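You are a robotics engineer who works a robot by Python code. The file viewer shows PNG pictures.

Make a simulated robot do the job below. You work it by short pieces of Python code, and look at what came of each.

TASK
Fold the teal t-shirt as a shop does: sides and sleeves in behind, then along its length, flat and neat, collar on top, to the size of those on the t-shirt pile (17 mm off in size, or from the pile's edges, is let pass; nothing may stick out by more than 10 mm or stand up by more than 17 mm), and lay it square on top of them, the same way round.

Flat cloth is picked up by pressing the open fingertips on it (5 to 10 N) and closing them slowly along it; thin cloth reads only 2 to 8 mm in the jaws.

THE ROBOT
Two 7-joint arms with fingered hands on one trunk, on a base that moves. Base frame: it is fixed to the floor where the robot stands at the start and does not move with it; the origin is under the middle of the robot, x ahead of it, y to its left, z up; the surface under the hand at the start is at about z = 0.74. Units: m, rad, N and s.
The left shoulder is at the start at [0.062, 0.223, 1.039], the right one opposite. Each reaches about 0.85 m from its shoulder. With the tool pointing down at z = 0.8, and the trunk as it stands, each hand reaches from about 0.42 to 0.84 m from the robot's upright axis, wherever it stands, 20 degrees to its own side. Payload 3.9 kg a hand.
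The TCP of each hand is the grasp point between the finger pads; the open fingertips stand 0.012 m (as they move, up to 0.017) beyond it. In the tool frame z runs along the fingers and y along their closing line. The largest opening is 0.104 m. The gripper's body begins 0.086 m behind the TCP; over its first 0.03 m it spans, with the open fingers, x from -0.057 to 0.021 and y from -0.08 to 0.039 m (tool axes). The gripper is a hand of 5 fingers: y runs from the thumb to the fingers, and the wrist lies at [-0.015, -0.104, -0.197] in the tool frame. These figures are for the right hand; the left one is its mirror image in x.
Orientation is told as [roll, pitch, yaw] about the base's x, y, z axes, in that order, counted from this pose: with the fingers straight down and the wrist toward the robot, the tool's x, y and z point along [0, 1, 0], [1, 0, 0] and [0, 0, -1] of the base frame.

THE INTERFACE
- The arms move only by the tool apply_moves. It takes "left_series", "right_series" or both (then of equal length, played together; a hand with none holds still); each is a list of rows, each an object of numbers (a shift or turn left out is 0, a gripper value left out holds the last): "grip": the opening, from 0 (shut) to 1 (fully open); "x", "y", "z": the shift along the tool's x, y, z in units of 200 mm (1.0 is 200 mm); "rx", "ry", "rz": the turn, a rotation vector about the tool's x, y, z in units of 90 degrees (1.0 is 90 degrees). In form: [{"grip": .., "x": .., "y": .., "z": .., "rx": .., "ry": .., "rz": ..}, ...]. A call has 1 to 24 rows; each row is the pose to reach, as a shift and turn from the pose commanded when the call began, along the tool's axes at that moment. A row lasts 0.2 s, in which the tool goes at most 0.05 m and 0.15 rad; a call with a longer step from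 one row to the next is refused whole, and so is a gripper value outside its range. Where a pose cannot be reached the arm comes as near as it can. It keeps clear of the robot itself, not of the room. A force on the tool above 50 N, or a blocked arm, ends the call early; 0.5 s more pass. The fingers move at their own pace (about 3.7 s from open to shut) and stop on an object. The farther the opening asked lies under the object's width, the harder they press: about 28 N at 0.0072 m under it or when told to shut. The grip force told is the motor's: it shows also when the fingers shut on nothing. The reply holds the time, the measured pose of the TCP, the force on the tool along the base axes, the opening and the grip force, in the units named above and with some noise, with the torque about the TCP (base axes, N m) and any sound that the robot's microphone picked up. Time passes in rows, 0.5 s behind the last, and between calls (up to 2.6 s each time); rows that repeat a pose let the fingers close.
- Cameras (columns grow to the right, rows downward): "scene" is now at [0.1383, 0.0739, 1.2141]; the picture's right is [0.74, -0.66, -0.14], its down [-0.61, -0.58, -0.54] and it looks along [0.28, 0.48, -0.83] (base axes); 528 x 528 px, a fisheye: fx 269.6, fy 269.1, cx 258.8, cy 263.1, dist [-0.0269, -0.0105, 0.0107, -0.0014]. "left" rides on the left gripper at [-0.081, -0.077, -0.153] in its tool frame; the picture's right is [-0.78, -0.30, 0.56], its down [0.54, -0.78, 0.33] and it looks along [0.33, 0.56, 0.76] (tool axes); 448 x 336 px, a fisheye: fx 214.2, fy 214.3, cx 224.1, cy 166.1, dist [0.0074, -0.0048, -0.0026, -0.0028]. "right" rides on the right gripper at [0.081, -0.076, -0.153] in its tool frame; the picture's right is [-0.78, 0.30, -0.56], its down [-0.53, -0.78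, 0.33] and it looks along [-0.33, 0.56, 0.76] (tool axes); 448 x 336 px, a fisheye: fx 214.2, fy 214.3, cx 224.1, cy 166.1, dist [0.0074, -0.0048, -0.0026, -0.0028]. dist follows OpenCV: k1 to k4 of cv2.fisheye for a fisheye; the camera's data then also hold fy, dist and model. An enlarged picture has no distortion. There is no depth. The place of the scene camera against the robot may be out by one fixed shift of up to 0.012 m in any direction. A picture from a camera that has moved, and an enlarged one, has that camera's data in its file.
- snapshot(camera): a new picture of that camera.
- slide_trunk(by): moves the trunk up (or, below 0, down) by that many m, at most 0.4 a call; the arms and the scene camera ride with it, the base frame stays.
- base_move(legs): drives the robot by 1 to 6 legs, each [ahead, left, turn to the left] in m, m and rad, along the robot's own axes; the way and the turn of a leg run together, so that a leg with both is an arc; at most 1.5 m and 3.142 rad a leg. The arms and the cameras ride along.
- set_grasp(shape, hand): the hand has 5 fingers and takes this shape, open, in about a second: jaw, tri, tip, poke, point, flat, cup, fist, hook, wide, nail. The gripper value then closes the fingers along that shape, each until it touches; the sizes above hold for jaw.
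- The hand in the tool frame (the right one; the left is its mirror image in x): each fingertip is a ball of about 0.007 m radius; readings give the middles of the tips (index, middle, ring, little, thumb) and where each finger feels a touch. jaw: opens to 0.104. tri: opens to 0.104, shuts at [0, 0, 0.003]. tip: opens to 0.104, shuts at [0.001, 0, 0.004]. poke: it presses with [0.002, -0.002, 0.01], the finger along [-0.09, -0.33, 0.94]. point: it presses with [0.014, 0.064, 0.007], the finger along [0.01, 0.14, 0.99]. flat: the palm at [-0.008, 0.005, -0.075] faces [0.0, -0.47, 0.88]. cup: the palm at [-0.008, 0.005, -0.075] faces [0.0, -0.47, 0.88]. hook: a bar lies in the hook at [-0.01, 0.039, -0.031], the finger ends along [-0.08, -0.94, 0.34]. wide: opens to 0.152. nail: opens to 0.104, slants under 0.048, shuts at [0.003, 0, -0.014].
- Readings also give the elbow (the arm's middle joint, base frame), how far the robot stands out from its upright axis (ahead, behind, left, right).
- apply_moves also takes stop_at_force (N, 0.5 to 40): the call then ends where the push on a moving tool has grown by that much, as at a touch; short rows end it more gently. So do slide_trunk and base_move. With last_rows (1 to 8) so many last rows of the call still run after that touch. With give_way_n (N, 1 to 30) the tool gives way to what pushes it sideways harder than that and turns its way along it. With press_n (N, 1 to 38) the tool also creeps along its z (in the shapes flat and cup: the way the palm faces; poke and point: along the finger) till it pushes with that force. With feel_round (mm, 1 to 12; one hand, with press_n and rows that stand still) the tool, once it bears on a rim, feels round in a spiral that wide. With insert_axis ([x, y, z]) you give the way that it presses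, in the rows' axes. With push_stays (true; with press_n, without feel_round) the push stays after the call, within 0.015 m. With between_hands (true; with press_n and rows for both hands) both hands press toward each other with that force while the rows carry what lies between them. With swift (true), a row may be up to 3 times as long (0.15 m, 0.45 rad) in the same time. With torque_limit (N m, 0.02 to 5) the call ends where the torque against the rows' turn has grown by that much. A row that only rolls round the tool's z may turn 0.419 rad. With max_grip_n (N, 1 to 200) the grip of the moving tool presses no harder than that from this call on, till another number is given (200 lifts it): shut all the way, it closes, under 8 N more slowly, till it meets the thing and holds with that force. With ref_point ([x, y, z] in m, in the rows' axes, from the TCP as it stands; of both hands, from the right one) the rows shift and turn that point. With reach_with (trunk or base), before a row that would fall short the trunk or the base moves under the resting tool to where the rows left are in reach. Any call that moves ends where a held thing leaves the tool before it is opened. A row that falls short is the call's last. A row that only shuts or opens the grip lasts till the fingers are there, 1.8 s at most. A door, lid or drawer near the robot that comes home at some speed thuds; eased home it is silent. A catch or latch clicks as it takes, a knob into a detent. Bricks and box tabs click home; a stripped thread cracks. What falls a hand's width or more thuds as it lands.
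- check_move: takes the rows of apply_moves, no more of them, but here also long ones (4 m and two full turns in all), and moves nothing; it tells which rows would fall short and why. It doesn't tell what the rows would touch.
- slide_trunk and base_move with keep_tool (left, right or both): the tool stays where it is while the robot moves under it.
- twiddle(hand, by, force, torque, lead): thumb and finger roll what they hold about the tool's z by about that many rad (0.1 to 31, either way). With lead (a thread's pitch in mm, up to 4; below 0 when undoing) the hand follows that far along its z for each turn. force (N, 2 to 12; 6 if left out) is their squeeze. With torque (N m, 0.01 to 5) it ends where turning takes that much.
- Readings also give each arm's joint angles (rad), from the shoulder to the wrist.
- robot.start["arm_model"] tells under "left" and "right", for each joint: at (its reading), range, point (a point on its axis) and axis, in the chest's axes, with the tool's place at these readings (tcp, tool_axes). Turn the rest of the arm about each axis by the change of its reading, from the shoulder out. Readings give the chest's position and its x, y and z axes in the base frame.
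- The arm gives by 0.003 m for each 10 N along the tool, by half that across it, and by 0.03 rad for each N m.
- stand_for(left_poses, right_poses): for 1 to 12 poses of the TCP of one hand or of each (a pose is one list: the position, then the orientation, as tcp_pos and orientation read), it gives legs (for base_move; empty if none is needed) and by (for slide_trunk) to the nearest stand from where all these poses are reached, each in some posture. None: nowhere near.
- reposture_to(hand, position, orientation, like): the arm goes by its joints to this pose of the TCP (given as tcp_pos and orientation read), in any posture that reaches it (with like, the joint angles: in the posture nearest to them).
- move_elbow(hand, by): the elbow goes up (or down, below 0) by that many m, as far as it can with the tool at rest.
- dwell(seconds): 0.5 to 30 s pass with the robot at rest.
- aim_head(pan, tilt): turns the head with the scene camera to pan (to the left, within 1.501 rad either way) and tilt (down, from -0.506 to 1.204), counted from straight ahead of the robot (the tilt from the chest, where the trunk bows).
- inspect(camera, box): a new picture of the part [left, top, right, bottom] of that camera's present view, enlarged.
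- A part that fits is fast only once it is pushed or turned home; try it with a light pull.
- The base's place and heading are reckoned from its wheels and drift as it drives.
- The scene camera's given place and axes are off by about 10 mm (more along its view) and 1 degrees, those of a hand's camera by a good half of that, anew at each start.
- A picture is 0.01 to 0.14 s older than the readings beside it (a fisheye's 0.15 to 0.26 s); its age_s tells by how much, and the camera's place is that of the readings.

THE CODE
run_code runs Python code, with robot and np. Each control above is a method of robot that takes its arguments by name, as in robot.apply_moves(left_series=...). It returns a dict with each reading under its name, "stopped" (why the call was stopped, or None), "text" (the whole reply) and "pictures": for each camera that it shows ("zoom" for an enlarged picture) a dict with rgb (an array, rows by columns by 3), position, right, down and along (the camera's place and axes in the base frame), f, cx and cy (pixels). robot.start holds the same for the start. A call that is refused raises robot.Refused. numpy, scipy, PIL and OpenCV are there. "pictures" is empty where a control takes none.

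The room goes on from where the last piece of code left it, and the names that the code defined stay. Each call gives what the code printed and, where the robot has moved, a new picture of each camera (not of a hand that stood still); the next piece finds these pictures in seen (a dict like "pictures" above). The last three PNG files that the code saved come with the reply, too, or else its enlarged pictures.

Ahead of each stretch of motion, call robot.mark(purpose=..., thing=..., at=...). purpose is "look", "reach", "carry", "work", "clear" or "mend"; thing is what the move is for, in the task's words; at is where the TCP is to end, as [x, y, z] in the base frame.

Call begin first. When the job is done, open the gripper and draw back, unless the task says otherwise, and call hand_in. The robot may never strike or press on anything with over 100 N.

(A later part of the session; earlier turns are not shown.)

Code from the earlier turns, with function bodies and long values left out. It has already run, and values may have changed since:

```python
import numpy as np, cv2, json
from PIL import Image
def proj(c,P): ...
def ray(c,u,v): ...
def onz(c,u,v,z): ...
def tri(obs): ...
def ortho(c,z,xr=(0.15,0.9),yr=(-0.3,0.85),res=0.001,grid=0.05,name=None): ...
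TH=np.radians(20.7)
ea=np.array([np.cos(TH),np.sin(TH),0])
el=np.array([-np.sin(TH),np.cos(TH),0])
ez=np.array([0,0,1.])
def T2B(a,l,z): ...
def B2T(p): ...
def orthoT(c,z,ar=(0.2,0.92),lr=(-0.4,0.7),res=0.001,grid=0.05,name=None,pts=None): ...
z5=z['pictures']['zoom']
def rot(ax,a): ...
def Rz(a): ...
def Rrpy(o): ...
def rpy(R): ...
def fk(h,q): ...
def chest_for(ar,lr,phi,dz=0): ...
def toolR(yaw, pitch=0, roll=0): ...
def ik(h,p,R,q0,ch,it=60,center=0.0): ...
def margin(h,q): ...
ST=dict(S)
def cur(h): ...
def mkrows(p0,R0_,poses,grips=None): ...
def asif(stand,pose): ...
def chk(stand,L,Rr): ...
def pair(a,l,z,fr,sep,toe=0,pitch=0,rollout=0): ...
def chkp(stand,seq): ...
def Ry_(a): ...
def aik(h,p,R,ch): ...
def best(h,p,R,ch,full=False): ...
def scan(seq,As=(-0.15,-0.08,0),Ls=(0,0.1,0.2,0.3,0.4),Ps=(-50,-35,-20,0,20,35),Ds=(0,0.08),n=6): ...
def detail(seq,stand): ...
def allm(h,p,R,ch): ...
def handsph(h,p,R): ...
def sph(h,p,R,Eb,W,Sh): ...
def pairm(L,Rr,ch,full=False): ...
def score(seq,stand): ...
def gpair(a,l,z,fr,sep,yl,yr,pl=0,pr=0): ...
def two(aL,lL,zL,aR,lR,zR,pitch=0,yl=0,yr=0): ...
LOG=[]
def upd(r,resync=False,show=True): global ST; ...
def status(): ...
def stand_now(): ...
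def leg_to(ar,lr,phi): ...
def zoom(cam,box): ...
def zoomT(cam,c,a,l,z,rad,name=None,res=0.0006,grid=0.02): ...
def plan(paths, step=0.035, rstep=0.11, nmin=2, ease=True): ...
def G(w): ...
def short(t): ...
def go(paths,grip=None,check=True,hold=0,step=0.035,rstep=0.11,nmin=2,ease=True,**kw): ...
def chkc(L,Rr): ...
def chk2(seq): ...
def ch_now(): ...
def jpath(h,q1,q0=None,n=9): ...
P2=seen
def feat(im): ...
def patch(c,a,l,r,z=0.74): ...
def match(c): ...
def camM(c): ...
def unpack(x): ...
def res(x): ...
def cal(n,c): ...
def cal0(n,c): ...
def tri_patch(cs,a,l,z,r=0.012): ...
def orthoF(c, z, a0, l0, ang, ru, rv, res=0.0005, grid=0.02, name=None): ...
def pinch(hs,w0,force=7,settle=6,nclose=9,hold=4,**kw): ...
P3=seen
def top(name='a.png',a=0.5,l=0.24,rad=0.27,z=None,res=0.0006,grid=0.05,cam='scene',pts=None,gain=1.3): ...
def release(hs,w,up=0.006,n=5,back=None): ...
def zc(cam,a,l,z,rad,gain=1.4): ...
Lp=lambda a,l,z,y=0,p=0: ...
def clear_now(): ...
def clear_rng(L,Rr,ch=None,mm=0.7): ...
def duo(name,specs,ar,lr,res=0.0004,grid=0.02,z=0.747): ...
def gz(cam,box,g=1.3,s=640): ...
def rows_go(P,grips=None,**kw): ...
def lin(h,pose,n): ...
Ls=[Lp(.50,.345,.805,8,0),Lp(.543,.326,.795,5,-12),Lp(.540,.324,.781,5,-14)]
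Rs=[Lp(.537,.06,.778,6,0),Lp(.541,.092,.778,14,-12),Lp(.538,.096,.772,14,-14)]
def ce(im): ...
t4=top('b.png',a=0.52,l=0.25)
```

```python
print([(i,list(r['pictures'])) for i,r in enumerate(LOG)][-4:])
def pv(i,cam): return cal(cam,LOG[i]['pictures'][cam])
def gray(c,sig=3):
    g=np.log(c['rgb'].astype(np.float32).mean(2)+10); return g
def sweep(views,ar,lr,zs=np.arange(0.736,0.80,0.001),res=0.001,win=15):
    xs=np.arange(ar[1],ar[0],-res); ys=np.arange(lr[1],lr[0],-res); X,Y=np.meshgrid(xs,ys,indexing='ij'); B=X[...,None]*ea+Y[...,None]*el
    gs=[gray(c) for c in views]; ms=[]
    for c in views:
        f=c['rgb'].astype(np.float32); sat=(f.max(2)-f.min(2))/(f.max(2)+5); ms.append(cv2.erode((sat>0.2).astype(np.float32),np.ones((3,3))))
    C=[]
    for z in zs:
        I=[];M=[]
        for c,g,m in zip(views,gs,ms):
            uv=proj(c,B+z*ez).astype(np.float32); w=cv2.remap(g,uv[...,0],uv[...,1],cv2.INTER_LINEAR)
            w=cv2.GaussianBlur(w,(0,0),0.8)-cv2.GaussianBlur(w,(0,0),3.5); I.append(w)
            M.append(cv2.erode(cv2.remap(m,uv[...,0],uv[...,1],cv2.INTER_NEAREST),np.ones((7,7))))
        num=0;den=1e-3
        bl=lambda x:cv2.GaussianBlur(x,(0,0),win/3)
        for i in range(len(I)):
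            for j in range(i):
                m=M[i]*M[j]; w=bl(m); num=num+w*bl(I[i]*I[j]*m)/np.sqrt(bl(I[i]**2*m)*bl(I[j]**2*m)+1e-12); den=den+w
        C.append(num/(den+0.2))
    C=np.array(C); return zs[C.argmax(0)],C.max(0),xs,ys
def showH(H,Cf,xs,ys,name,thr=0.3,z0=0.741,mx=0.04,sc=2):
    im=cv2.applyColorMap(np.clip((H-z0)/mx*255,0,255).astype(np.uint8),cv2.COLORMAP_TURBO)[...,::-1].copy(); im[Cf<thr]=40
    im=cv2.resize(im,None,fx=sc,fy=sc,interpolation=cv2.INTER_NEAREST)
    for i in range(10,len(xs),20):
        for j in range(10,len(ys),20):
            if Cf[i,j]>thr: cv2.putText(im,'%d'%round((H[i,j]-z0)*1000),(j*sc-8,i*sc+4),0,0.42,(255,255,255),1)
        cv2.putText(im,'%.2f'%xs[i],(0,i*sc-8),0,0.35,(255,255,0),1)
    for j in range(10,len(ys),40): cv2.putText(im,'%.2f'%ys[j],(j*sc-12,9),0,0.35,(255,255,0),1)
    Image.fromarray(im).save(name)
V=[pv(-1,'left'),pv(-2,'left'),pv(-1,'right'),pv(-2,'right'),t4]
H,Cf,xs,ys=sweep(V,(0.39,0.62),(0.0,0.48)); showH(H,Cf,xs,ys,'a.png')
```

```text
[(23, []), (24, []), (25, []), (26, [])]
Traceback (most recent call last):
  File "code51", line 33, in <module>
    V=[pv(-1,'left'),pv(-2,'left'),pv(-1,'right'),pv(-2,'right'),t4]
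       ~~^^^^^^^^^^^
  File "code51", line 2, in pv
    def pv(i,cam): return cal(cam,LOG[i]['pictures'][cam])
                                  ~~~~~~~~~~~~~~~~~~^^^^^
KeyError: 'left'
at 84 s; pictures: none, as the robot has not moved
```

```python
def grab(tiles,cams=('left','right','scene'),z=0.75):
    out=[]
    for cam in cams:
        c=robot.snapshot(camera=cam)['pictures'][cam]; ts=[]
        for a,l,rad in tiles:
            uv=proj(c,T2B(a,l,z)); H,W=c['rgb'].shape[:2]
            if not(0<uv[0]<W and 0<uv[1]<H): continue
            try: ts.append(cal(cam,zoomT(cam,c,a,l,z,rad)))
            except Exception as e: pass
        out.append((cal(cam,c),ts))
    return out
def warpv(v,P):
    base,ts=v; uv=proj(base,P).astype(np.float32); im=cv2.remap(base['rgb'],uv[...,0],uv[...,1],cv2.INTER_LINEAR).astype(np.float32)
    for c in ts:
        uv=proj(c,P).astype(np.float32); H,W=c['rgb'].shape[:2]; m=(uv[...,0]>1)&(uv[...,0]<W-2)&(uv[...,1]>1)&(uv[...,1]<H-2)
        if 'blur' not in c: c['blur']=cv2.GaussianBlur(c['rgb'],(0,0),0.8)
        im[m]=cv2.remap(c['blur'],uv[...,0],uv[...,1],cv2.INTER_LINEAR)[m]
    return im
def sweep(views,ar,lr,zs=np.arange(0.737,0.79,0.001),res=0.001,win=12):
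    xs=np.arange(ar[1],ar[0],-res); ys=np.arange(lr[1],lr[0],-res); X,Y=np.meshgrid(xs,ys,indexing='ij'); B=X[...,None]*ea+Y[...,None]*el
    C=[]; bl=lambda x:cv2.GaussianBlur(x,(0,0),win/3)
    for z in zs:
        I=[];M=[]
        for v in views:
            f=warpv(v,B+z*ez); w=np.log(f.mean(2)+10); fb=cv2.GaussianBlur(f,(0,0),1)
            sat=(fb.max(2)-fb.min(2))/(fb.max(2)+5)
            w=cv2.GaussianBlur(w,(0,0),0.7)-cv2.GaussianBlur(w,(0,0),3); I.append(np.clip(w,-0.08,0.08))
            M.append(cv2.erode((sat>0.17).astype(np.float32),np.ones((3,3))))
        num=0;den=0
        for i in range(len(I)):
            for j in range(i):
                m=M[i]*M[j]; w=bl(m); num=num+w*bl(I[i]*I[j]*m)/np.sqrt(bl(I[i]**2*m)*bl(I[j]**2*m)+1e-10); den=den+w
        C.append(num/(den+0.3))
    C=np.array(C); return zs[C.argmax(0)],C.max(0),xs,ys
tiles=[(0.5,0.39,0.095),(0.5,0.24,0.095),(0.5,0.09,0.095)]
VA=grab(tiles)
robot.mark(purpose='clear',thing='teal t-shirt',at=T2B(0.50,0.42,0.87).tolist())
r=go({'left':[Lp(.455,.335,.81,3,-12),Lp(.52,.43,.86,-10,-10)],'right':[Lp(.485,.088,.80,16,-12),Lp(.52,.02,.85,25,-8)]},step=0.03)
VB=grab(tiles)
H,Cf,xs,ys=sweep(VA+VB,(0.39,0.62),(0.0,0.48)); showH(H,Cf,xs,ys,'a.png',thr=0.2)
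t5=top('b.png',a=0.52,l=0.25)
```

```text
rows 8
t 87.1 stopped None
  left [0.5196 0.4294 0.8599] [ 0.1 10.  -9.8] F [0.3, 0.3, -0.6] w 0.0312 g 0.0 q [ 1.24  0.72 -1.15  1.64  0.99 -1.35  0.66] el [0.23 0.66 1.03]
  right [0.5201 0.0187 0.8494] [ 0.2  8.  25.1] F [0.1, -0.2, -0.3] w 0.0308 g 0.1 q [ 1.44  0.85 -1.47  1.61  1.25 -1.04  0.38] el [ 0.22 -0.22  1.08]
at 87 s; pictures: scene, right, left, a.png, b.png
```

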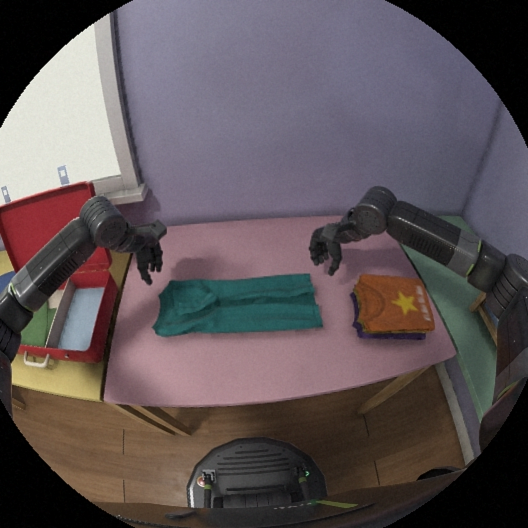

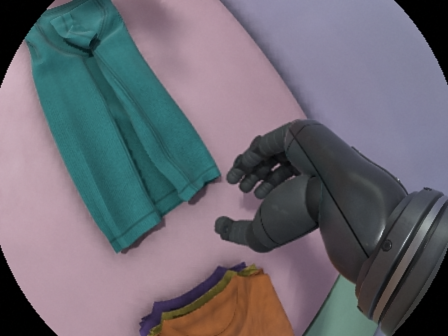

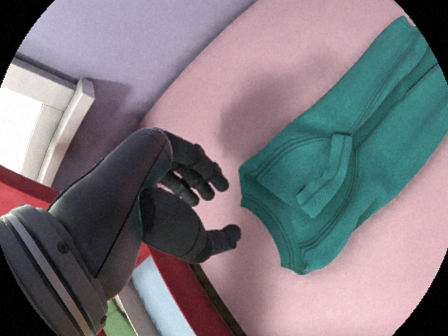

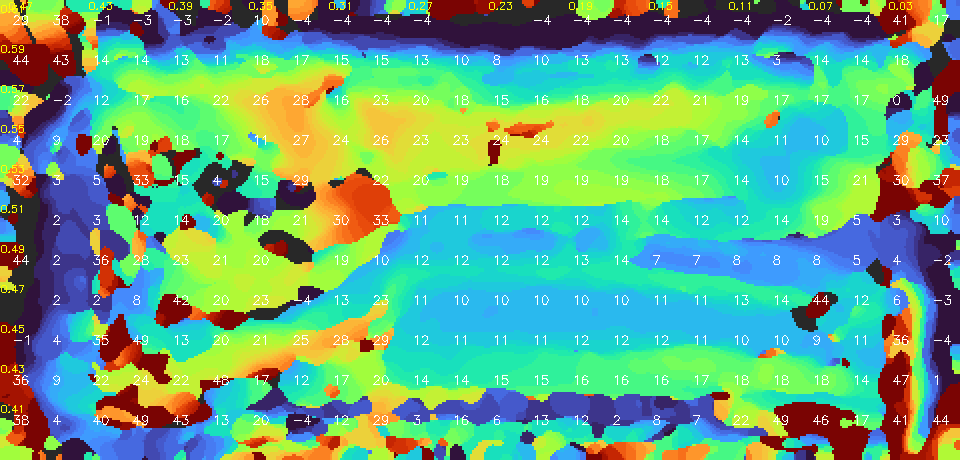

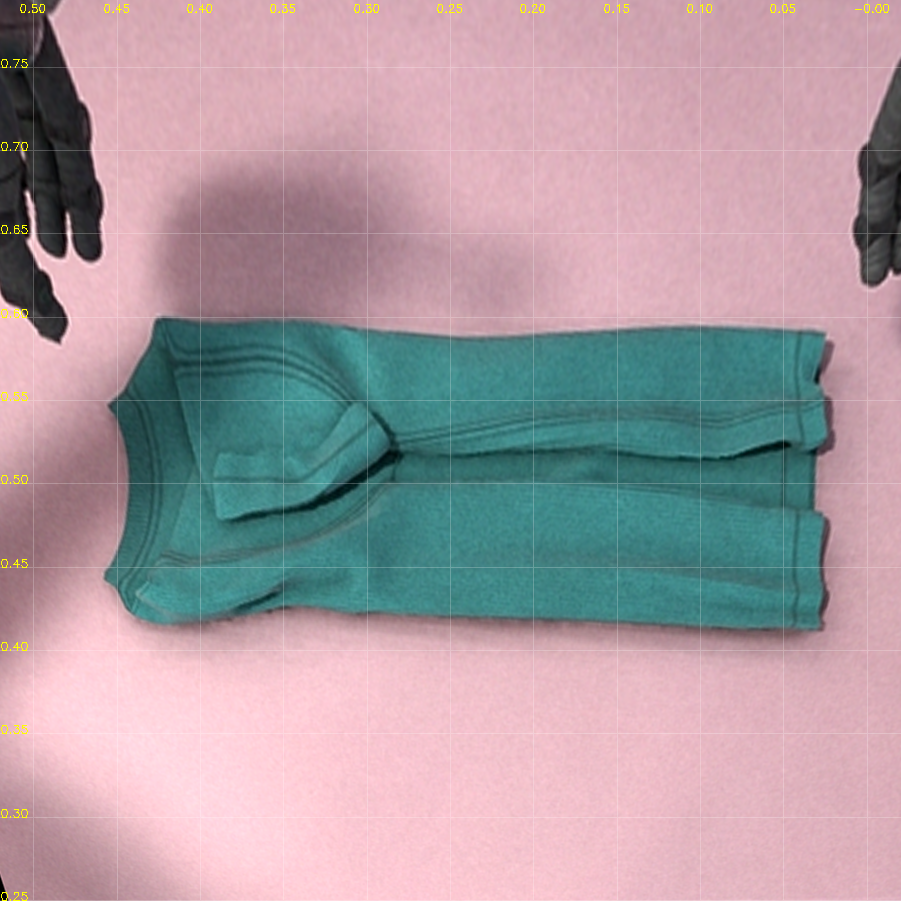

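```python
def chest_for(ar,lr,phi,dz=0):
    Rb=Rz(TH+np.radians(phi)); k=dz/0.08
    return T2B(ar,lr,0)+Rb@np.array([0.027-0.033*k,0.0,1.046+0.084*k]), Rb@Ry_(np.radians(10.5-6.0*k))
ac=0.50
def hemseq(fr,yl,yr,tilt=25):
    # tilt: tool z leans toward -l at the end
    pl=lambda y:tilt*-np.sin(np.radians(fr+y))
    return [gpair(ac,0.045,0.757,fr,0.135,yl,yr),gpair(ac,0.22,0.93,fr,0.135,yl,yr,pl(yl)/2,pl(yr)/2),gpair(ac,0.41,0.785,fr,0.135,yl,yr,pl(yl),pl(yr))]
for nm,c in dict(Lfar=(-90,0,180),Lfar20=(-90,20,160),Lfar30=(-90,30,150),Rfar=(90,180,0),Rfar20=(90,200,-20),Rfar30=(90,210,-30)).items():
    s=hemseq(*c)
    print(nm,'here',[round(pairm(*x,ch_now()),2) for x in s],scan(s,As=(-0.04,0,0.03),Ls=(0.14,0.19,0.235,0.28),Ps=(-20,-10,0,10,20),Ds=(0,0.04,0.08),n=4))
```

```text
Lfar here [-1, np.float64(0.55), -1] [(0.19, (0.03, 0.235, 0, 0)), (0.18, (0.03, 0.235, 0, 0.04)), (0.17, (0, 0.235, 0, 0)), (0.14, (0.03, 0.19, 10, 0))]
Lfar20 here [-1, np.float64(0.17), np.float64(0.1)] [(0.13, (0.03, 0.28, 0, 0.04)), (0.13, (0.03, 0.28, 0, 0)), (0.13, (0.03, 0.28, -10, 0.08)), (0.13, (0.03, 0.28, -10, 0.04))]
Lfar30 here [-1, np.float64(-0.23), np.float64(-0.25)] [(-0.23, (0.03, 0.28, 0, 0.08)), (-0.23, (0.03, 0.28, 0, 0.04)), (-0.23, (0.03, 0.28, 0, 0)), (-0.23, (0.03, 0.28, -10, 0.08))]
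Rfar here [np.float64(0.26), np.float64(0.4), -1] [(0.23, (0.03, 0.235, 10, 0)), (0.23, (0.03, 0.14, 20, 0)), (0.22, (0.03, 0.235, 10, 0.04)), (0.2, (0, 0.235, 10, 0))]
Rfar20 here [np.float64(0.34), np.float64(0.6), -1] [(0.3, (0.03, 0.14, 20, 0)), (0.25, (0.03, 0.235, 10, 0.04)), (0.25, (0.03, 0.235, 10, 0)), (0.23, (0, 0.235, 10, 0))]
Rfar30 here [np.float64(0.02), np.float64(0.45), -1] [(0.02, (0.03, 0.28, 10, 0.08)), (0.02, (0.03, 0.28, 10, 0.04)), (0.02, (0.03, 0.28, 10, 0)), (0.02, (0.03, 0.28, 0, 0.08))]
at 87 s; pictures: none, as the robot has not moved
```

```python
for nm,c in dict(Rfar=(90,180,0),Rfar10=(90,190,-10),Rfar20=(90,200,-20),R0_20=(90,180,-20),R20_0=(90,200,0),Lfar=(-90,0,180),Lfar10=(-90,10,170),L20_0=(-90,20,180)).items():
    s=hemseq(*c,tilt=20)
    print(nm,scan(s,As=(0,0.025,0.05),Ls=(0.15,0.19,0.235,0.28),Ps=(-20,-10,0,10,20),Ds=(0,0.04,0.08),n=5))
s=hemseq(90,190,-10,20)
for x in s: print(pairm(*x,chest_for(0.04,0.2,10,0.08),True))
```

```text
Rfar [(0.3, (0.05, 0.15, 20, 0)), (0.29, (0.05, 0.15, 20, 0.04)), (0.28, (0.05, 0.28, 0, 0)), (0.27, (0.025, 0.15, 20, 0)), (0.26, (0.025, 0.15, 20, 0.04))]
Rfar10 [(0.32, (0.05, 0.15, 20, 0.04)), (0.32, (0.05, 0.15, 20, 0)), (0.3, (0.05, 0.28, 0, 0)), (0.29, (0.025, 0.15, 20, 0.04)), (0.29, (0.025, 0.15, 20, 0))]
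Rfar20 [(0.33, (0.05, 0.15, 20, 0.04)), (0.32, (0.05, 0.15, 20, 0.08)), (0.32, (0.05, 0.15, 20, 0)), (0.3, (0.05, 0.19, 10, 0)), (0.3, (0.025, 0.15, 20, 0.04))]
R0_20 [(0.22, (0.05, 0.28, 0, 0.08)), (0.22, (0.05, 0.28, 0, 0.04)), (0.22, (0.05, 0.28, 0, 0)), (0.22, (0.05, 0.235, 10, 0.08)), (0.22, (0.05, 0.235, 10, 0.04))]
R20_0 [(0.33, (0.05, 0.15, 20, 0.04)), (0.32, (0.05, 0.15, 20, 0)), (0.3, (0.025, 0.15, 20, 0)), (0.28, (0, 0.15, 20, 0)), (0.27, (0.025, 0.15, 20, 0.04))]
Lfar [(0.26, (0.05, 0.235, 0, 0)), (0.25, (0.05, 0.235, 0, 0.04)), (0.25, (0.025, 0.235, 0, 0)), (0.21, (0.05, 0.15, 10, 0)), (0.2, (0.05, 0.19, 10, 0))]
Lfar10 [(0.27, (0.05, 0.235, 0, 0)), (0.26, (0.05, 0.235, 0, 0.04)), (0.26, (0.025, 0.235, 0, 0)), (0.25, (0.05, 0.235, 0, 0.08)), (0.25, (0.025, 0.235, 0, 0.04))]
L20_0 [(-0.06, (0.05, 0.28, 0, 0.08)), (-0.06, (0.05, 0.28, 0, 0.04)), (-0.06, (0.05, 0.28, 0, 0)), (-0.06, (0.05, 0.28, -10, 0.08)), (-0.06, (0.05, 0.28, -10, 0.04))]
(np.float64(0.34066468994621874), array([ 1.16, -0.06, -1.55,  1.39,  1.18, -0.89, -0.15]), array([ 1.68,  0.89, -2.19,  1.51,  2.37, -0.55, -1.18]), array([0.33, 0.43, 0.98]), array([ 0.37, -0.22,  1.12]), np.float64(0.023))
(np.float64(0.5968589975720824), array([ 1.01,  0.36, -0.85,  1.92,  1.36, -1.37, -0.33]), array([ 1.9 ,  0.51, -1.9 ,  1.5 ,  1.97, -0.93, -0.35]), array([0.27, 0.57, 0.95]), array([ 0.42, -0.11,  1.19]), np.float64(0.027))
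(np.float64(0.12779810832538147), array([ 0.42,  0.45, -0.2 ,  1.66,  1.47, -1.57, -1.17]), array([ 1.43, -0.27, -1.6 ,  0.5 ,  1.58, -1.13, -0.47]), array([0.13, 0.58, 0.85]), array([0.39, 0.14, 1.06]), np.float64(0.032))
at 87 s; pictures: none, as the robot has not moved
```

```python
c=cal('scene',P3['scene'])
for u,v in [(430,470),(445,470),(455,465),(440,400),(465,455),(362,413),(190,435),(257,438),(187,490),(326,490)]: print((u,v),B2T(onz(c,u,v,0)).round(2),B2T(onz(c,u,v,0.3)).round(2))
Image.fromarray(cv2.resize(np.clip(P2['scene']['rgb'][340:528,300:500]*1.6,0,255).astype(np.uint8),None,fx=4,fy=4,interpolation=cv2.INTER_CUBIC)).save('a.png')
Image.fromarray(orthoT(cal0('right',z5),0.0,ar=(-0.8,0.6),lr=(-1.3,0.1),res=0.002,grid=0.1)).save('b.png')
```

```text
(430, 470) [-0.17 -0.63  0.  ] [-0.11 -0.44  0.3 ]
(445, 470) [-0.21 -0.73  0.  ] [-0.14 -0.51  0.3 ]
(455, 465) [-0.22 -0.8   0.  ] [-0.14 -0.57  0.3 ]
(440, 400) [ 0.21 -0.82 -0.  ] [ 0.18 -0.58  0.3 ]
(465, 455) [-0.19 -0.89  0.  ] [-0.12 -0.64  0.3 ]
(362, 413) [ 0.28 -0.32  0.  ] [ 0.24 -0.2   0.3 ]
(190, 435) [0.27 0.52 0.  ] [0.23 0.45 0.3 ]
(257, 438) [0.24 0.21 0.  ] [0.21 0.21 0.3 ]
(187, 490) [-0.02  0.55  0.  ] [0.01 0.47 0.3 ]
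(326, 490) [-0.08 -0.07  0.  ] [-0.04 -0.01  0.3 ]
at 87 s; pictures: a.png, b.png
```

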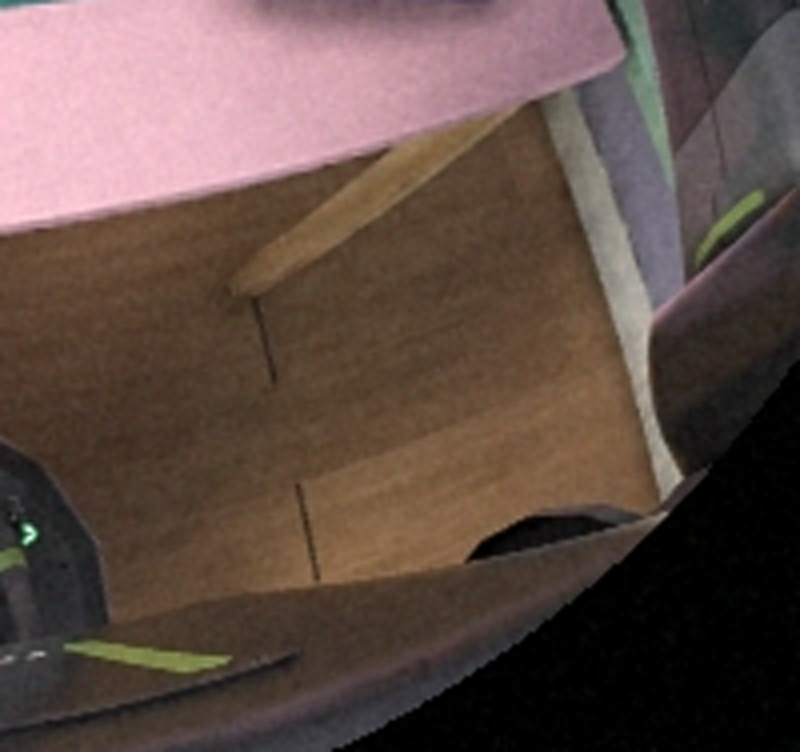

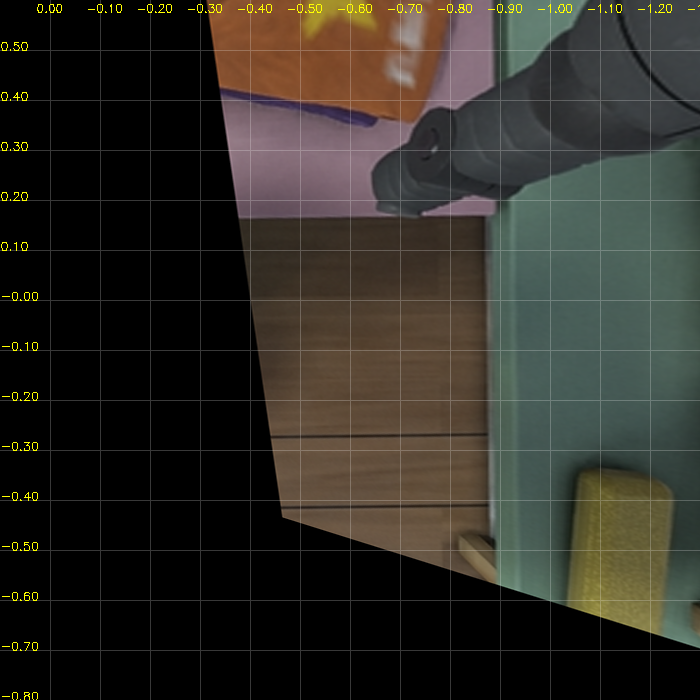

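```python
def hem2(a,l,z,tilt=0,toe=15,sep=0.135):
    # left hand near, right hand far; tilt>0: fingers point toward -l
    M=rot(ea,-np.radians(tilt))
    return (T2B(a-sep/2,l,z),M@toolR(-90+toe)),(T2B(a+sep/2,l,z),M@toolR(90-toe))
print(B2T(hem2(0,0,0,20)[0][1][:,2]))
for st in [(0.045,0.17,15,0),(0.045,0.15,20,0),(0.05,0.2,12,0),(0.05,0.18,20,0)]:
  for toe in (10,20):
    s=[hem2(.5,.05,.85,0,toe),hem2(.5,.045,.755,0,toe),hem2(.5,.1,.87,0,toe),hem2(.5,.22,.94,10,toe),hem2(.5,.35,.87,15,toe),hem2(.5,.42,.785,20,toe)]
    t=short(chk(st,[x[0] for x in s],[x[1] for x in s]))
    ch=chest_for(*st[:3],0.08)
    print(st,toe,t[:200],[clear_rng(*x,ch) for x in (s[1],s[-1])])
```

```text
[-2.57932517e-17 -3.42020143e-01 -9.39692621e-01]
(0.045, 0.17, 15, 0) 10 every row is in reach ['m 0.34 0.89 clear 0.023..0.023', 'm 0.81 0.15 clear 0.023..0.023']
(0.045, 0.17, 15, 0) 20 every row is in reach ['m 0.35 0.81 clear 0.010..0.010', 'm 0.89 0.20 clear 0.010..0.010']
(0.045, 0.15, 20, 0) 10 every row is in reach ['m 0.30 0.81 clear 0.023..0.023', 'm 0.76 0.23 clear 0.023..0.023']
(0.045, 0.15, 20, 0) 20 every row is in reach ['m 0.32 0.74 clear 0.010..0.010', 'm 0.84 0.27 clear 0.010..0.010']
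(0.05, 0.2, 12, 0) 10 every row is in reach ['m 0.31 0.93 clear 0.023..0.023', 'm 0.88 0.22 clear 0.023..0.023']
(0.05, 0.2, 12, 0) 20 every row is in reach ['m 0.32 0.85 clear 0.010..0.010', 'm 0.84 0.25 clear 0.010..0.010']
(0.05, 0.18, 20, 0) 10 every row is in reach ['m 0.22 0.80 clear 0.023..0.023', 'm 0.81 0.39 clear 0.023..0.023']
(0.05, 0.18, 20, 0) 20 every row is in reach ['m 0.24 0.73 clear 0.010..0.010', 'm 0.89 0.41 clear 0.010..0.010']
at 87 s; pictures: scene
```

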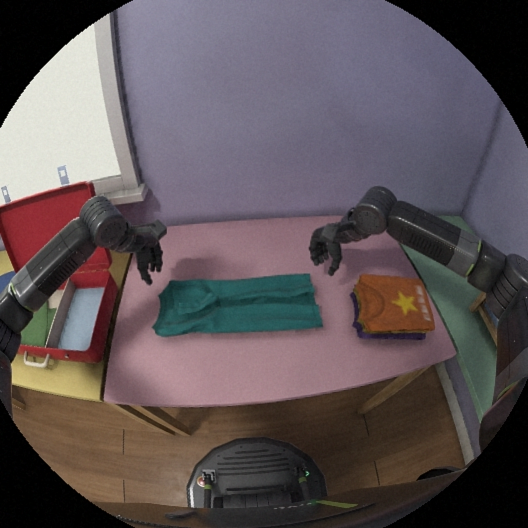

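```python
robot.mark(purpose='reach',thing='teal t-shirt, hem corners',at=T2B(0.432,0.045,0.757).tolist())
r=upd(robot.base_move(legs=[leg_to(0.048,0.18,15)]),True); print(stand_now())
t6=top('a.png',a=0.52,l=0.25)
```

```text
t 89.1 stopped None
  left [0.5349 0.5092 0.8601] [ 0.1 10.   5.1] F [-0.3, 0.5, -0.2] w 0.0312 g 0.0 q [ 1.24  0.72 -1.15  1.64  0.99 -1.35  0.66] el [0.2  0.66 1.03]
  right [0.6414 0.1128 0.8497] [ 0.2  8.  40.1] F [0.0, -0.4, -0.3] w 0.0308 g 0.0 q [ 1.44  0.85 -1.47  1.61  1.25 -1.04  0.38] el [ 0.42 -0.2   1.08]
(np.float64(0.0479), np.float64(0.1769), np.float64(15.05))
at 89 s; pictures: scene, right, left, a.png
```

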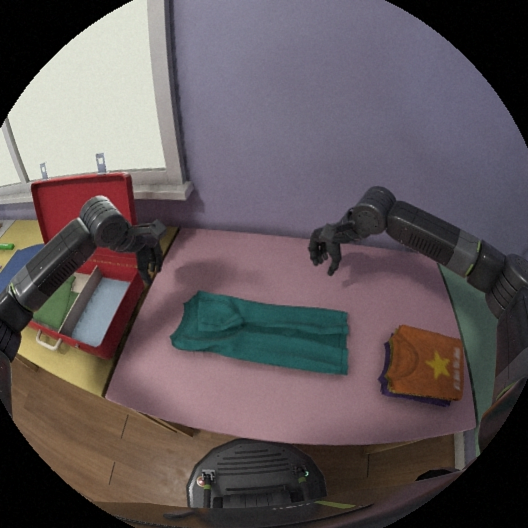

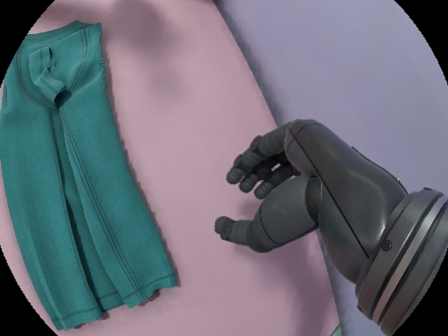

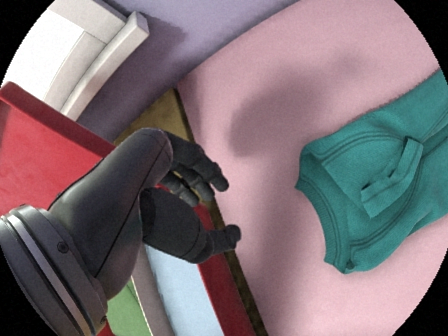

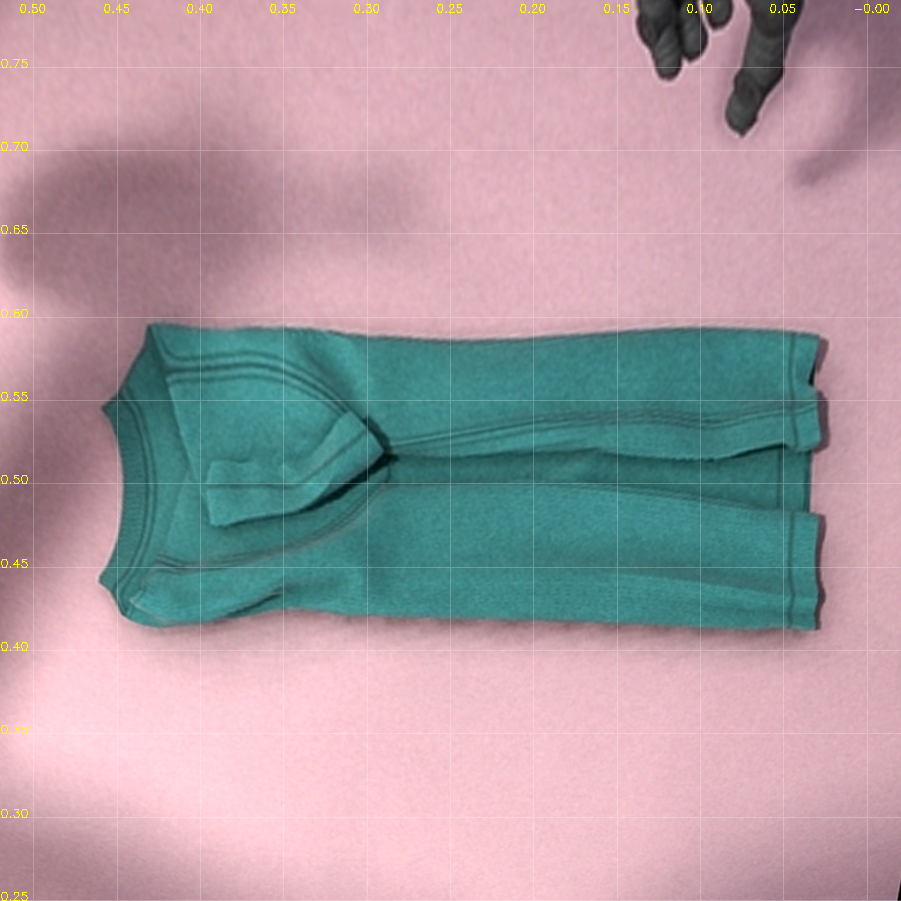

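```python
def pathclear(paths,**kw):
    out=plan(paths,**kw); n=len(out['left'])
    return [clear_rng(out['left'][i],out['right'][i],mm=0.85) for i in range(0,n,3)]+[clear_rng(out['left'][-1],out['right'][-1],mm=0.85)]
e=hem2(.4975,.052,.785,0,5,0.129)
paths={'left':[Lp(.46,.30,.87,-45,-3),Lp(.435,.10,.825,-80),e[0]],'right':[Lp(.60,.07,.85,70,-3),Lp(.57,.052,.81,85),e[1]]}
for x in pathclear(paths): print(x)
r=go(paths,grip=G(0.045),step=0.038,rstep=0.13); print(clear_now())
ims=[]
for h in('left','right'):
    p,R=cur(h); tips=B2T(p+np.array(ST[h+'_fingertips'])@R.T); a=B2T(p)[0]
    ims.append(orthoT(zc(h,a,0.05,0.75,0.06,1.3),0.75,ar=(a-0.06,a+0.06),lr=(-0.01,0.11),res=0.00025,grid=0.02,pts=tips)[:480,:480])
Image.fromarray(np.hstack(ims)).save('a.png')
```

```text
m 0.85 0.89 clear 0.220..0.220
m 0.68 0.85 clear 0.225..0.225
m 0.57 0.83 clear 0.216..0.216
m 0.57 0.82 clear 0.144..0.144
m 0.69 0.82 clear 0.081..0.081
m 0.42 0.84 clear 0.048..0.048
m 0.33 0.84 clear 0.028..0.028
rows 16
t 93.5 stopped None
  left [0.4333 0.0525 0.7852] [ -0.2   0.2 -84.9] F [0.2, 0.0, -0.2] w 0.0448 g 0.1 q [ 1.18 -0.07 -1.49  1.43  1.29 -1.   -0.33] el [0.31 0.44 0.98]
  right [0.5624 0.0524 0.7855] [-0.   0.1 84.9] F [-0.1, -0.2, -0.7] w 0.0432 g 0.0 q [ 1.19  1.09 -1.41  1.68  1.81 -0.86 -0.84] el [ 0.36 -0.26  1.06]
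0.028422565634458774
at 93 s; pictures: scene, right, left, a.png
```

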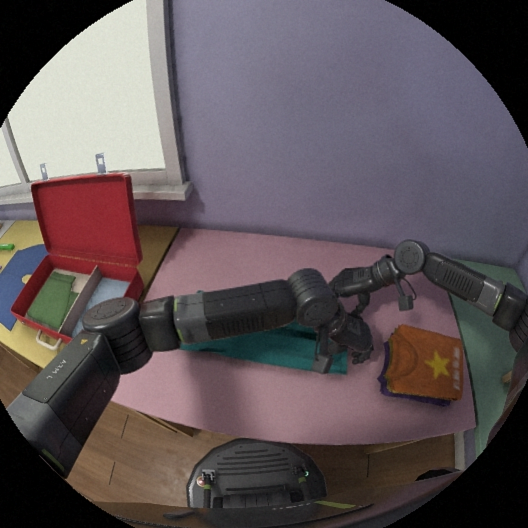

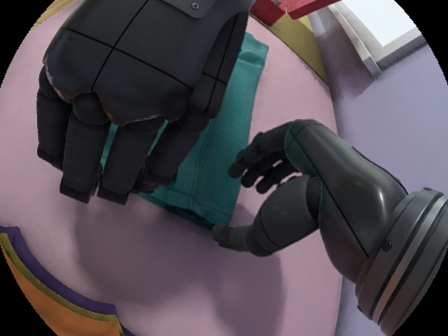

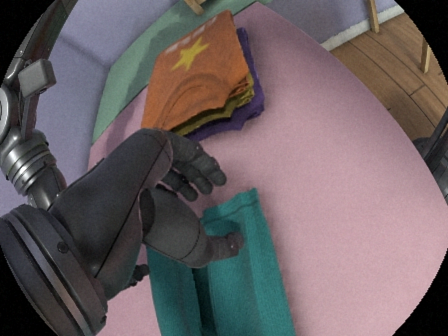

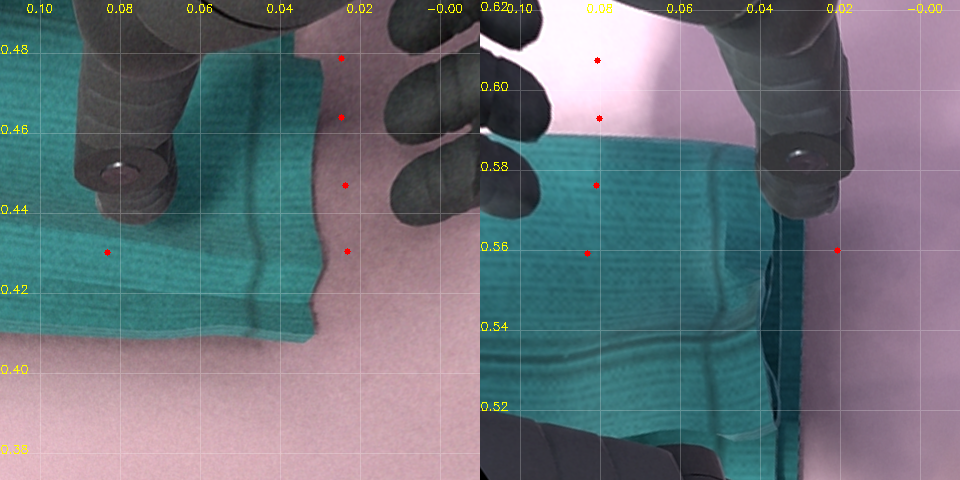

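```python
Image.fromarray(np.hstack([ce(gz('right',[150,160,240,250],1.5)),ce(gz('left',[130,20,280,170],1.3))])).save('a.png')
```

```text
at 93 s; pictures: a.png
```

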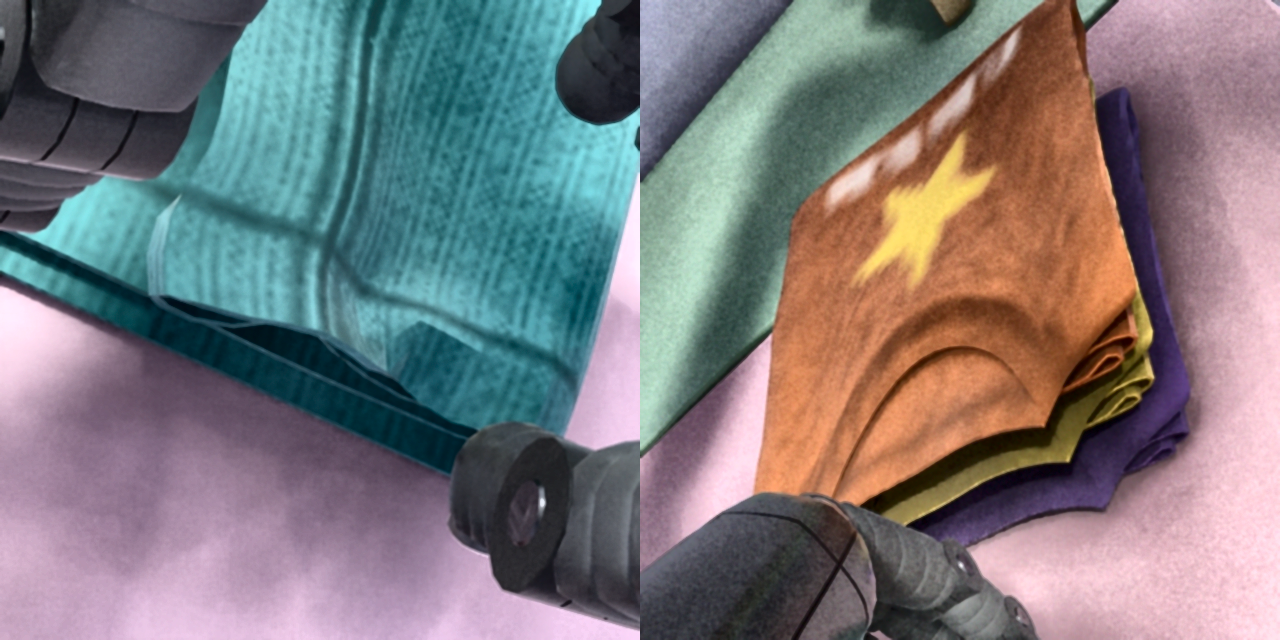

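```python
e=hem2(.496,.052,.761,0,5,0.129)
r=go({'left':[e[0]],'right':[e[1]]},step=0.01,nmin=3)
r=pinch(['left','right'],0.045,settle=5,nclose=9,hold=5)
Image.fromarray(np.hstack([ce(gz('left',[165,140,285,260],1.5)),ce(gz('right',[150,140,270,260],1.5))])).save('a.png')
t7=top('b.png',a=0.52,l=0.25)
```

```text
rows 3
t 94.4 stopped None
  left [0.433  0.0524 0.7609] [ -0.2   0.2 -84.8] F [0.0, 0.2, -0.1] w 0.0448 g 0.1 q [ 1.14 -0.08 -1.51  1.39  1.27 -0.96 -0.36] el [0.31 0.43 0.97]
  right [0.5604 0.0521 0.7608] [-0.   0.1 84.9] F [-0.3, -0.1, 0.2] w 0.0432 g 0.0 q [ 1.14  1.07 -1.41  1.65  1.8  -0.82 -0.88] el [ 0.36 -0.26  1.04]
clock: 101.4
left_tcp_pos: [0.3875, 0.2008, 0.751]
left_orientation: [0.003, -0.007, -1.119]
left_ft_force: [2.9, 1.1, 6.2]
left_mean force: [0.35, 0.1, 6.04]
left_torque: [-0.13, -0.04, -0.01]
left_gripper_width: 0.0044
left_gripper_force: 27.9
left_shape: jaw
left_fingertips: [[-0.0102, 0.0083, 0.0028], [0.0114, 0.0105, 0.0042], [0.0276, 0.0066, 0.0003], [0.0433, 0.0071, -0.0124], [0.0, -0.0013, -0.001]]
left_touch: [[-0.0083, 0.0089, 0.0119], [0.0074, 0.0089, 0.0117], -, -, -]
left_joint angles: [1.115, -0.079, -1.511, 1.368, 1.26, -0.939, -0.389]
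left_elbow: [0.132, 0.51, 0.962]
right_tcp_pos: [0.5049, 0.2477, 0.7541]
right_orientation: [0.0, -0.005, 1.843]
right_ft_force: [-2.8, -1.5, 7.9]
right_mean force: [-0.23, 0.11, 6.26]
right_torque: [0.16, 0.06, 0.03]
right_gripper_width: 0.0048
right_gripper_force: 28.1
right_shape: jaw
right_fingertips: [[0.0049, 0.0084, 0.0032], [-0.012, 0.0089, 0.002], [-0.0267, 0.0052, 0.0012], [-0.0433, 0.0072, -0.0123], [-0.0015, -0.0013, -0.0008]]
right_joint angles: [1.124, 1.063, -1.408, 1.63, 1.812, -0.81, -0.901]
right_elbow: [0.427, -0.112, 1.041]
left joints allow a turn about the tool's z of: [0.873, -1.571]
right joints allow a turn about the tool's z of: [1.745, -2.443]
trunk travel left (down, up): [-0.245, 0.147]
robot x, y, heading: [-0.0177, 0.1823, 0.624]
stands out: [0.53, 0.4, 0.28, 0.57]
chest position: [-0.0221, 0.1772, 1.1293]
chest axes: [[0.8072, 0.585, -0.0784], [-0.5867, 0.8098, 0.0016], [0.0644, 0.0447, 0.9969]]
head pan, tilt: [-0.099, 0.723]
t 101.4 stopped None
  left [0.4335 0.0509 0.751 ] [  0.2  -0.4 -84.8] F [2.9, 1.1, 6.2] w 0.0044 g 27.9 q [ 1.12 -0.08 -1.51  1.37  1.26 -0.94 -0.39] el [0.3  0.43 0.96]
  right [0.5599 0.0532 0.7541] [ 0.  -0.3 84.9] F [-2.8, -1.5, 7.9] w 0.0048 g 28.1 q [ 1.12  1.06 -1.41  1.63  1.81 -0.81 -0.9 ] el [ 0.36 -0.26  1.04]
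at 102 s; pictures: scene, right, left, a.png, b.png
```

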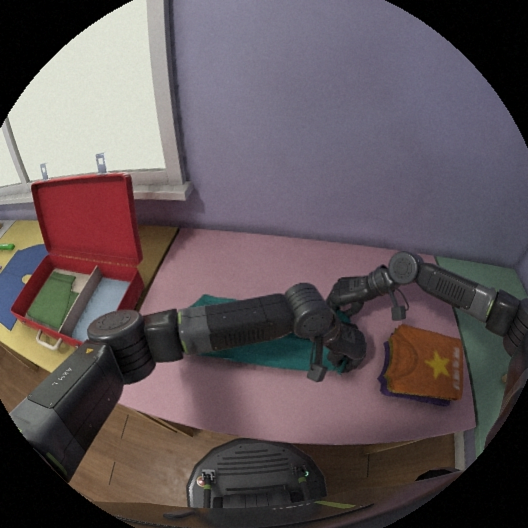

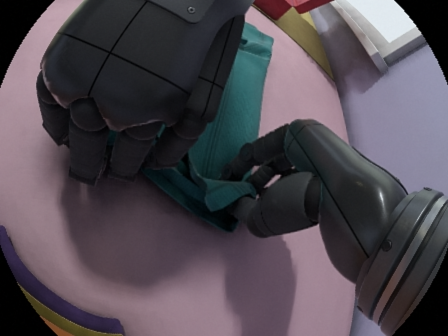

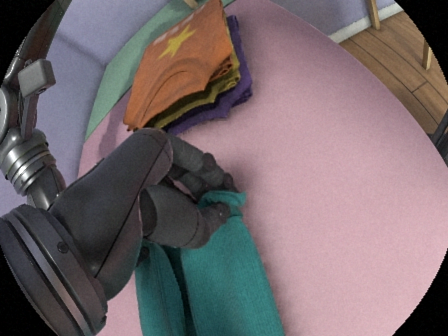

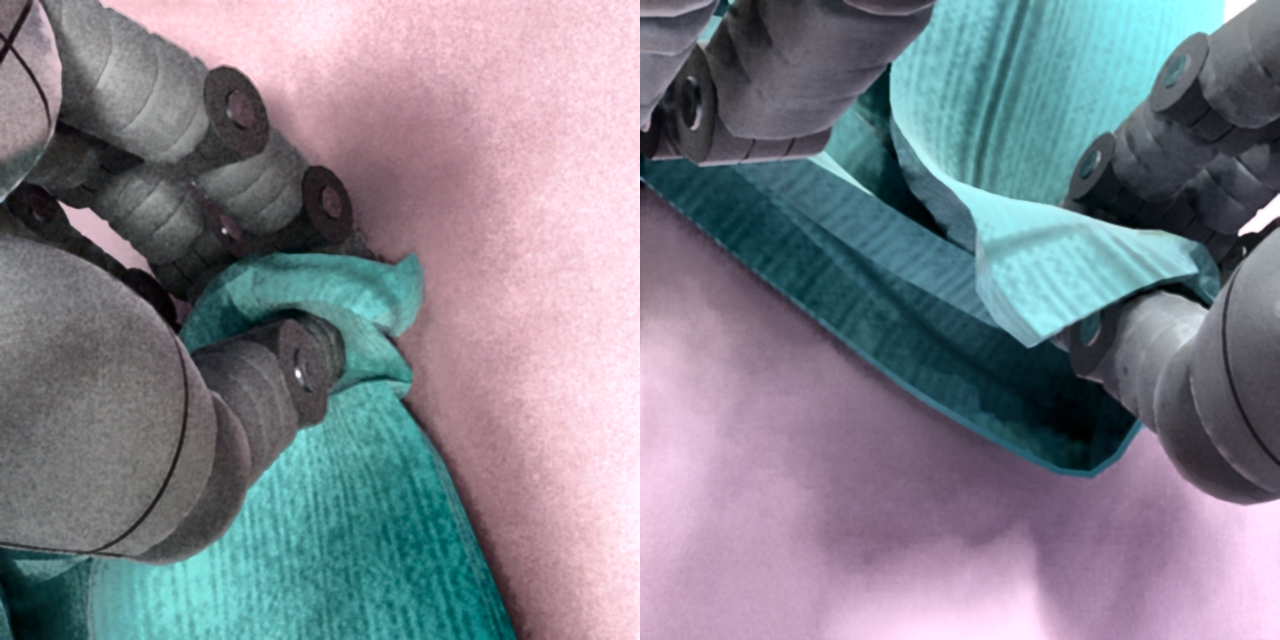

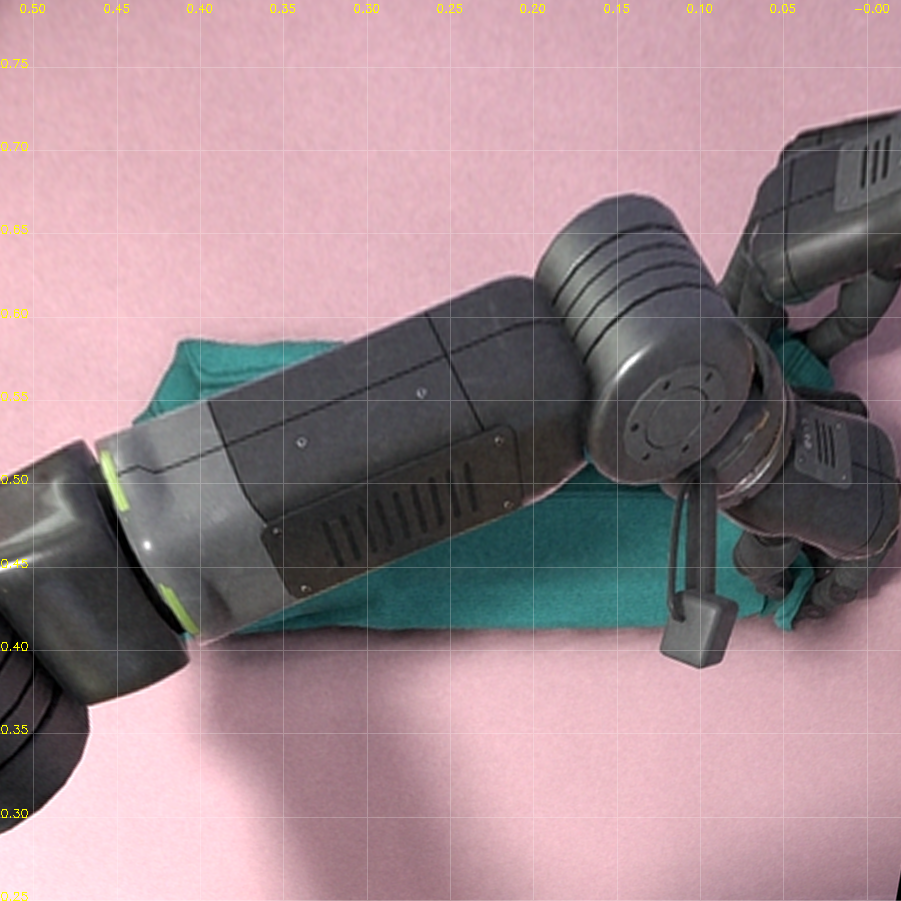

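```python
robot.mark(purpose='work',thing='teal t-shirt: fold it along its length',at=T2B(0.43,0.385,0.787).tolist())
s=[hem2(.4965,.068,.80,0,5,.126),hem2(.496,.135,.87,5,5,.126),hem2(.495,.222,.897,12,5,.126),hem2(.494,.305,.87,20,5,.126),hem2(.493,.355,.825,27,5,.126)]
e=hem2(.493,.39,.787,30,5,.126)
print(chk2(s+[e]),[clear_rng(*x,mm=0.85) for x in (s[2],s[-1],e)])
r=go({'left':[x[0] for x in s],'right':[x[1] for x in s]},step=0.02,rstep=0.06); print(clear_now())
t7=top('a.png',a=0.52,l=0.27)
```

```text
every row is in reach ['m 0.71 0.90 clear 0.027..0.027', 'm 0.80 0.40 clear 0.027..0.027', 'm 0.73 0.16 clear 0.027..0.027']
rows 22
t 107.5 stopped None
  left [0.4287 0.357  0.8211] [ -2.6 -26.7 -84.2] F [1.8, 1.0, -1.1] w 0.0012 g 27.7 q [ 0.88  0.74 -1.    1.6   2.08 -1.13 -1.28] el [0.15 0.65 0.96]
  right [0.5577 0.3536 0.82  ] [-2.6 26.8 84.2] F [-0.5, 0.0, -0.4] w 0.0008 g 28.6 q [ 1.51  0.02 -1.6   1.    1.47 -1.28 -0.24] el [0.45 0.07 1.08]
0.02934036438081697
at 108 s; pictures: scene, right, left, a.png
```

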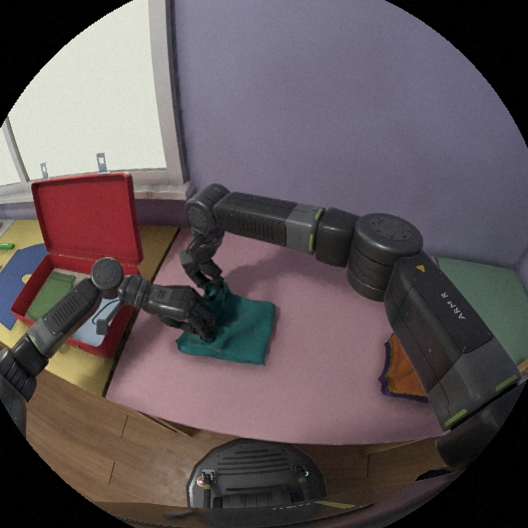

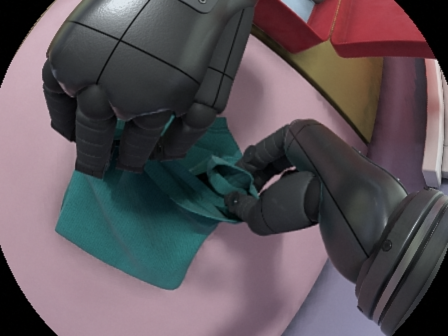

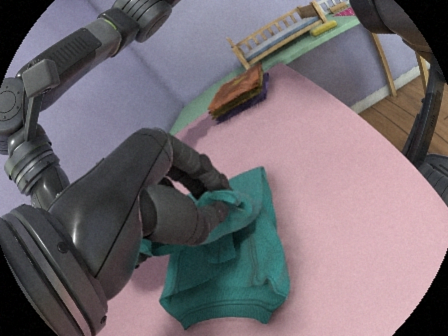

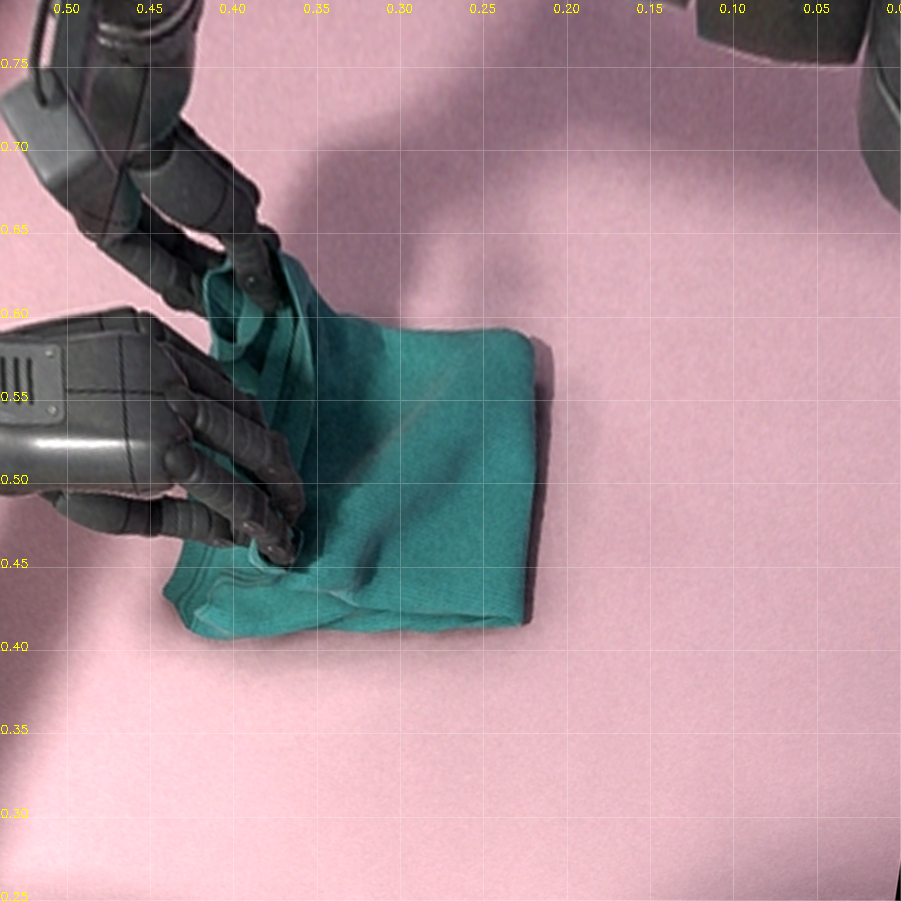

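```python
Image.fromarray(np.hstack([ce(gz('left',[150,160,310,330],1.5)),ce(gz('right',[130,110,290,270],1.5))])).save('a.png')
duo('b.png',[('left',1.3),('right',1.3)],(0.38,0.62),(0.18,0.47),0.0005,z=0.75)
```

```text
at 108 s; pictures: a.png, b.png
```

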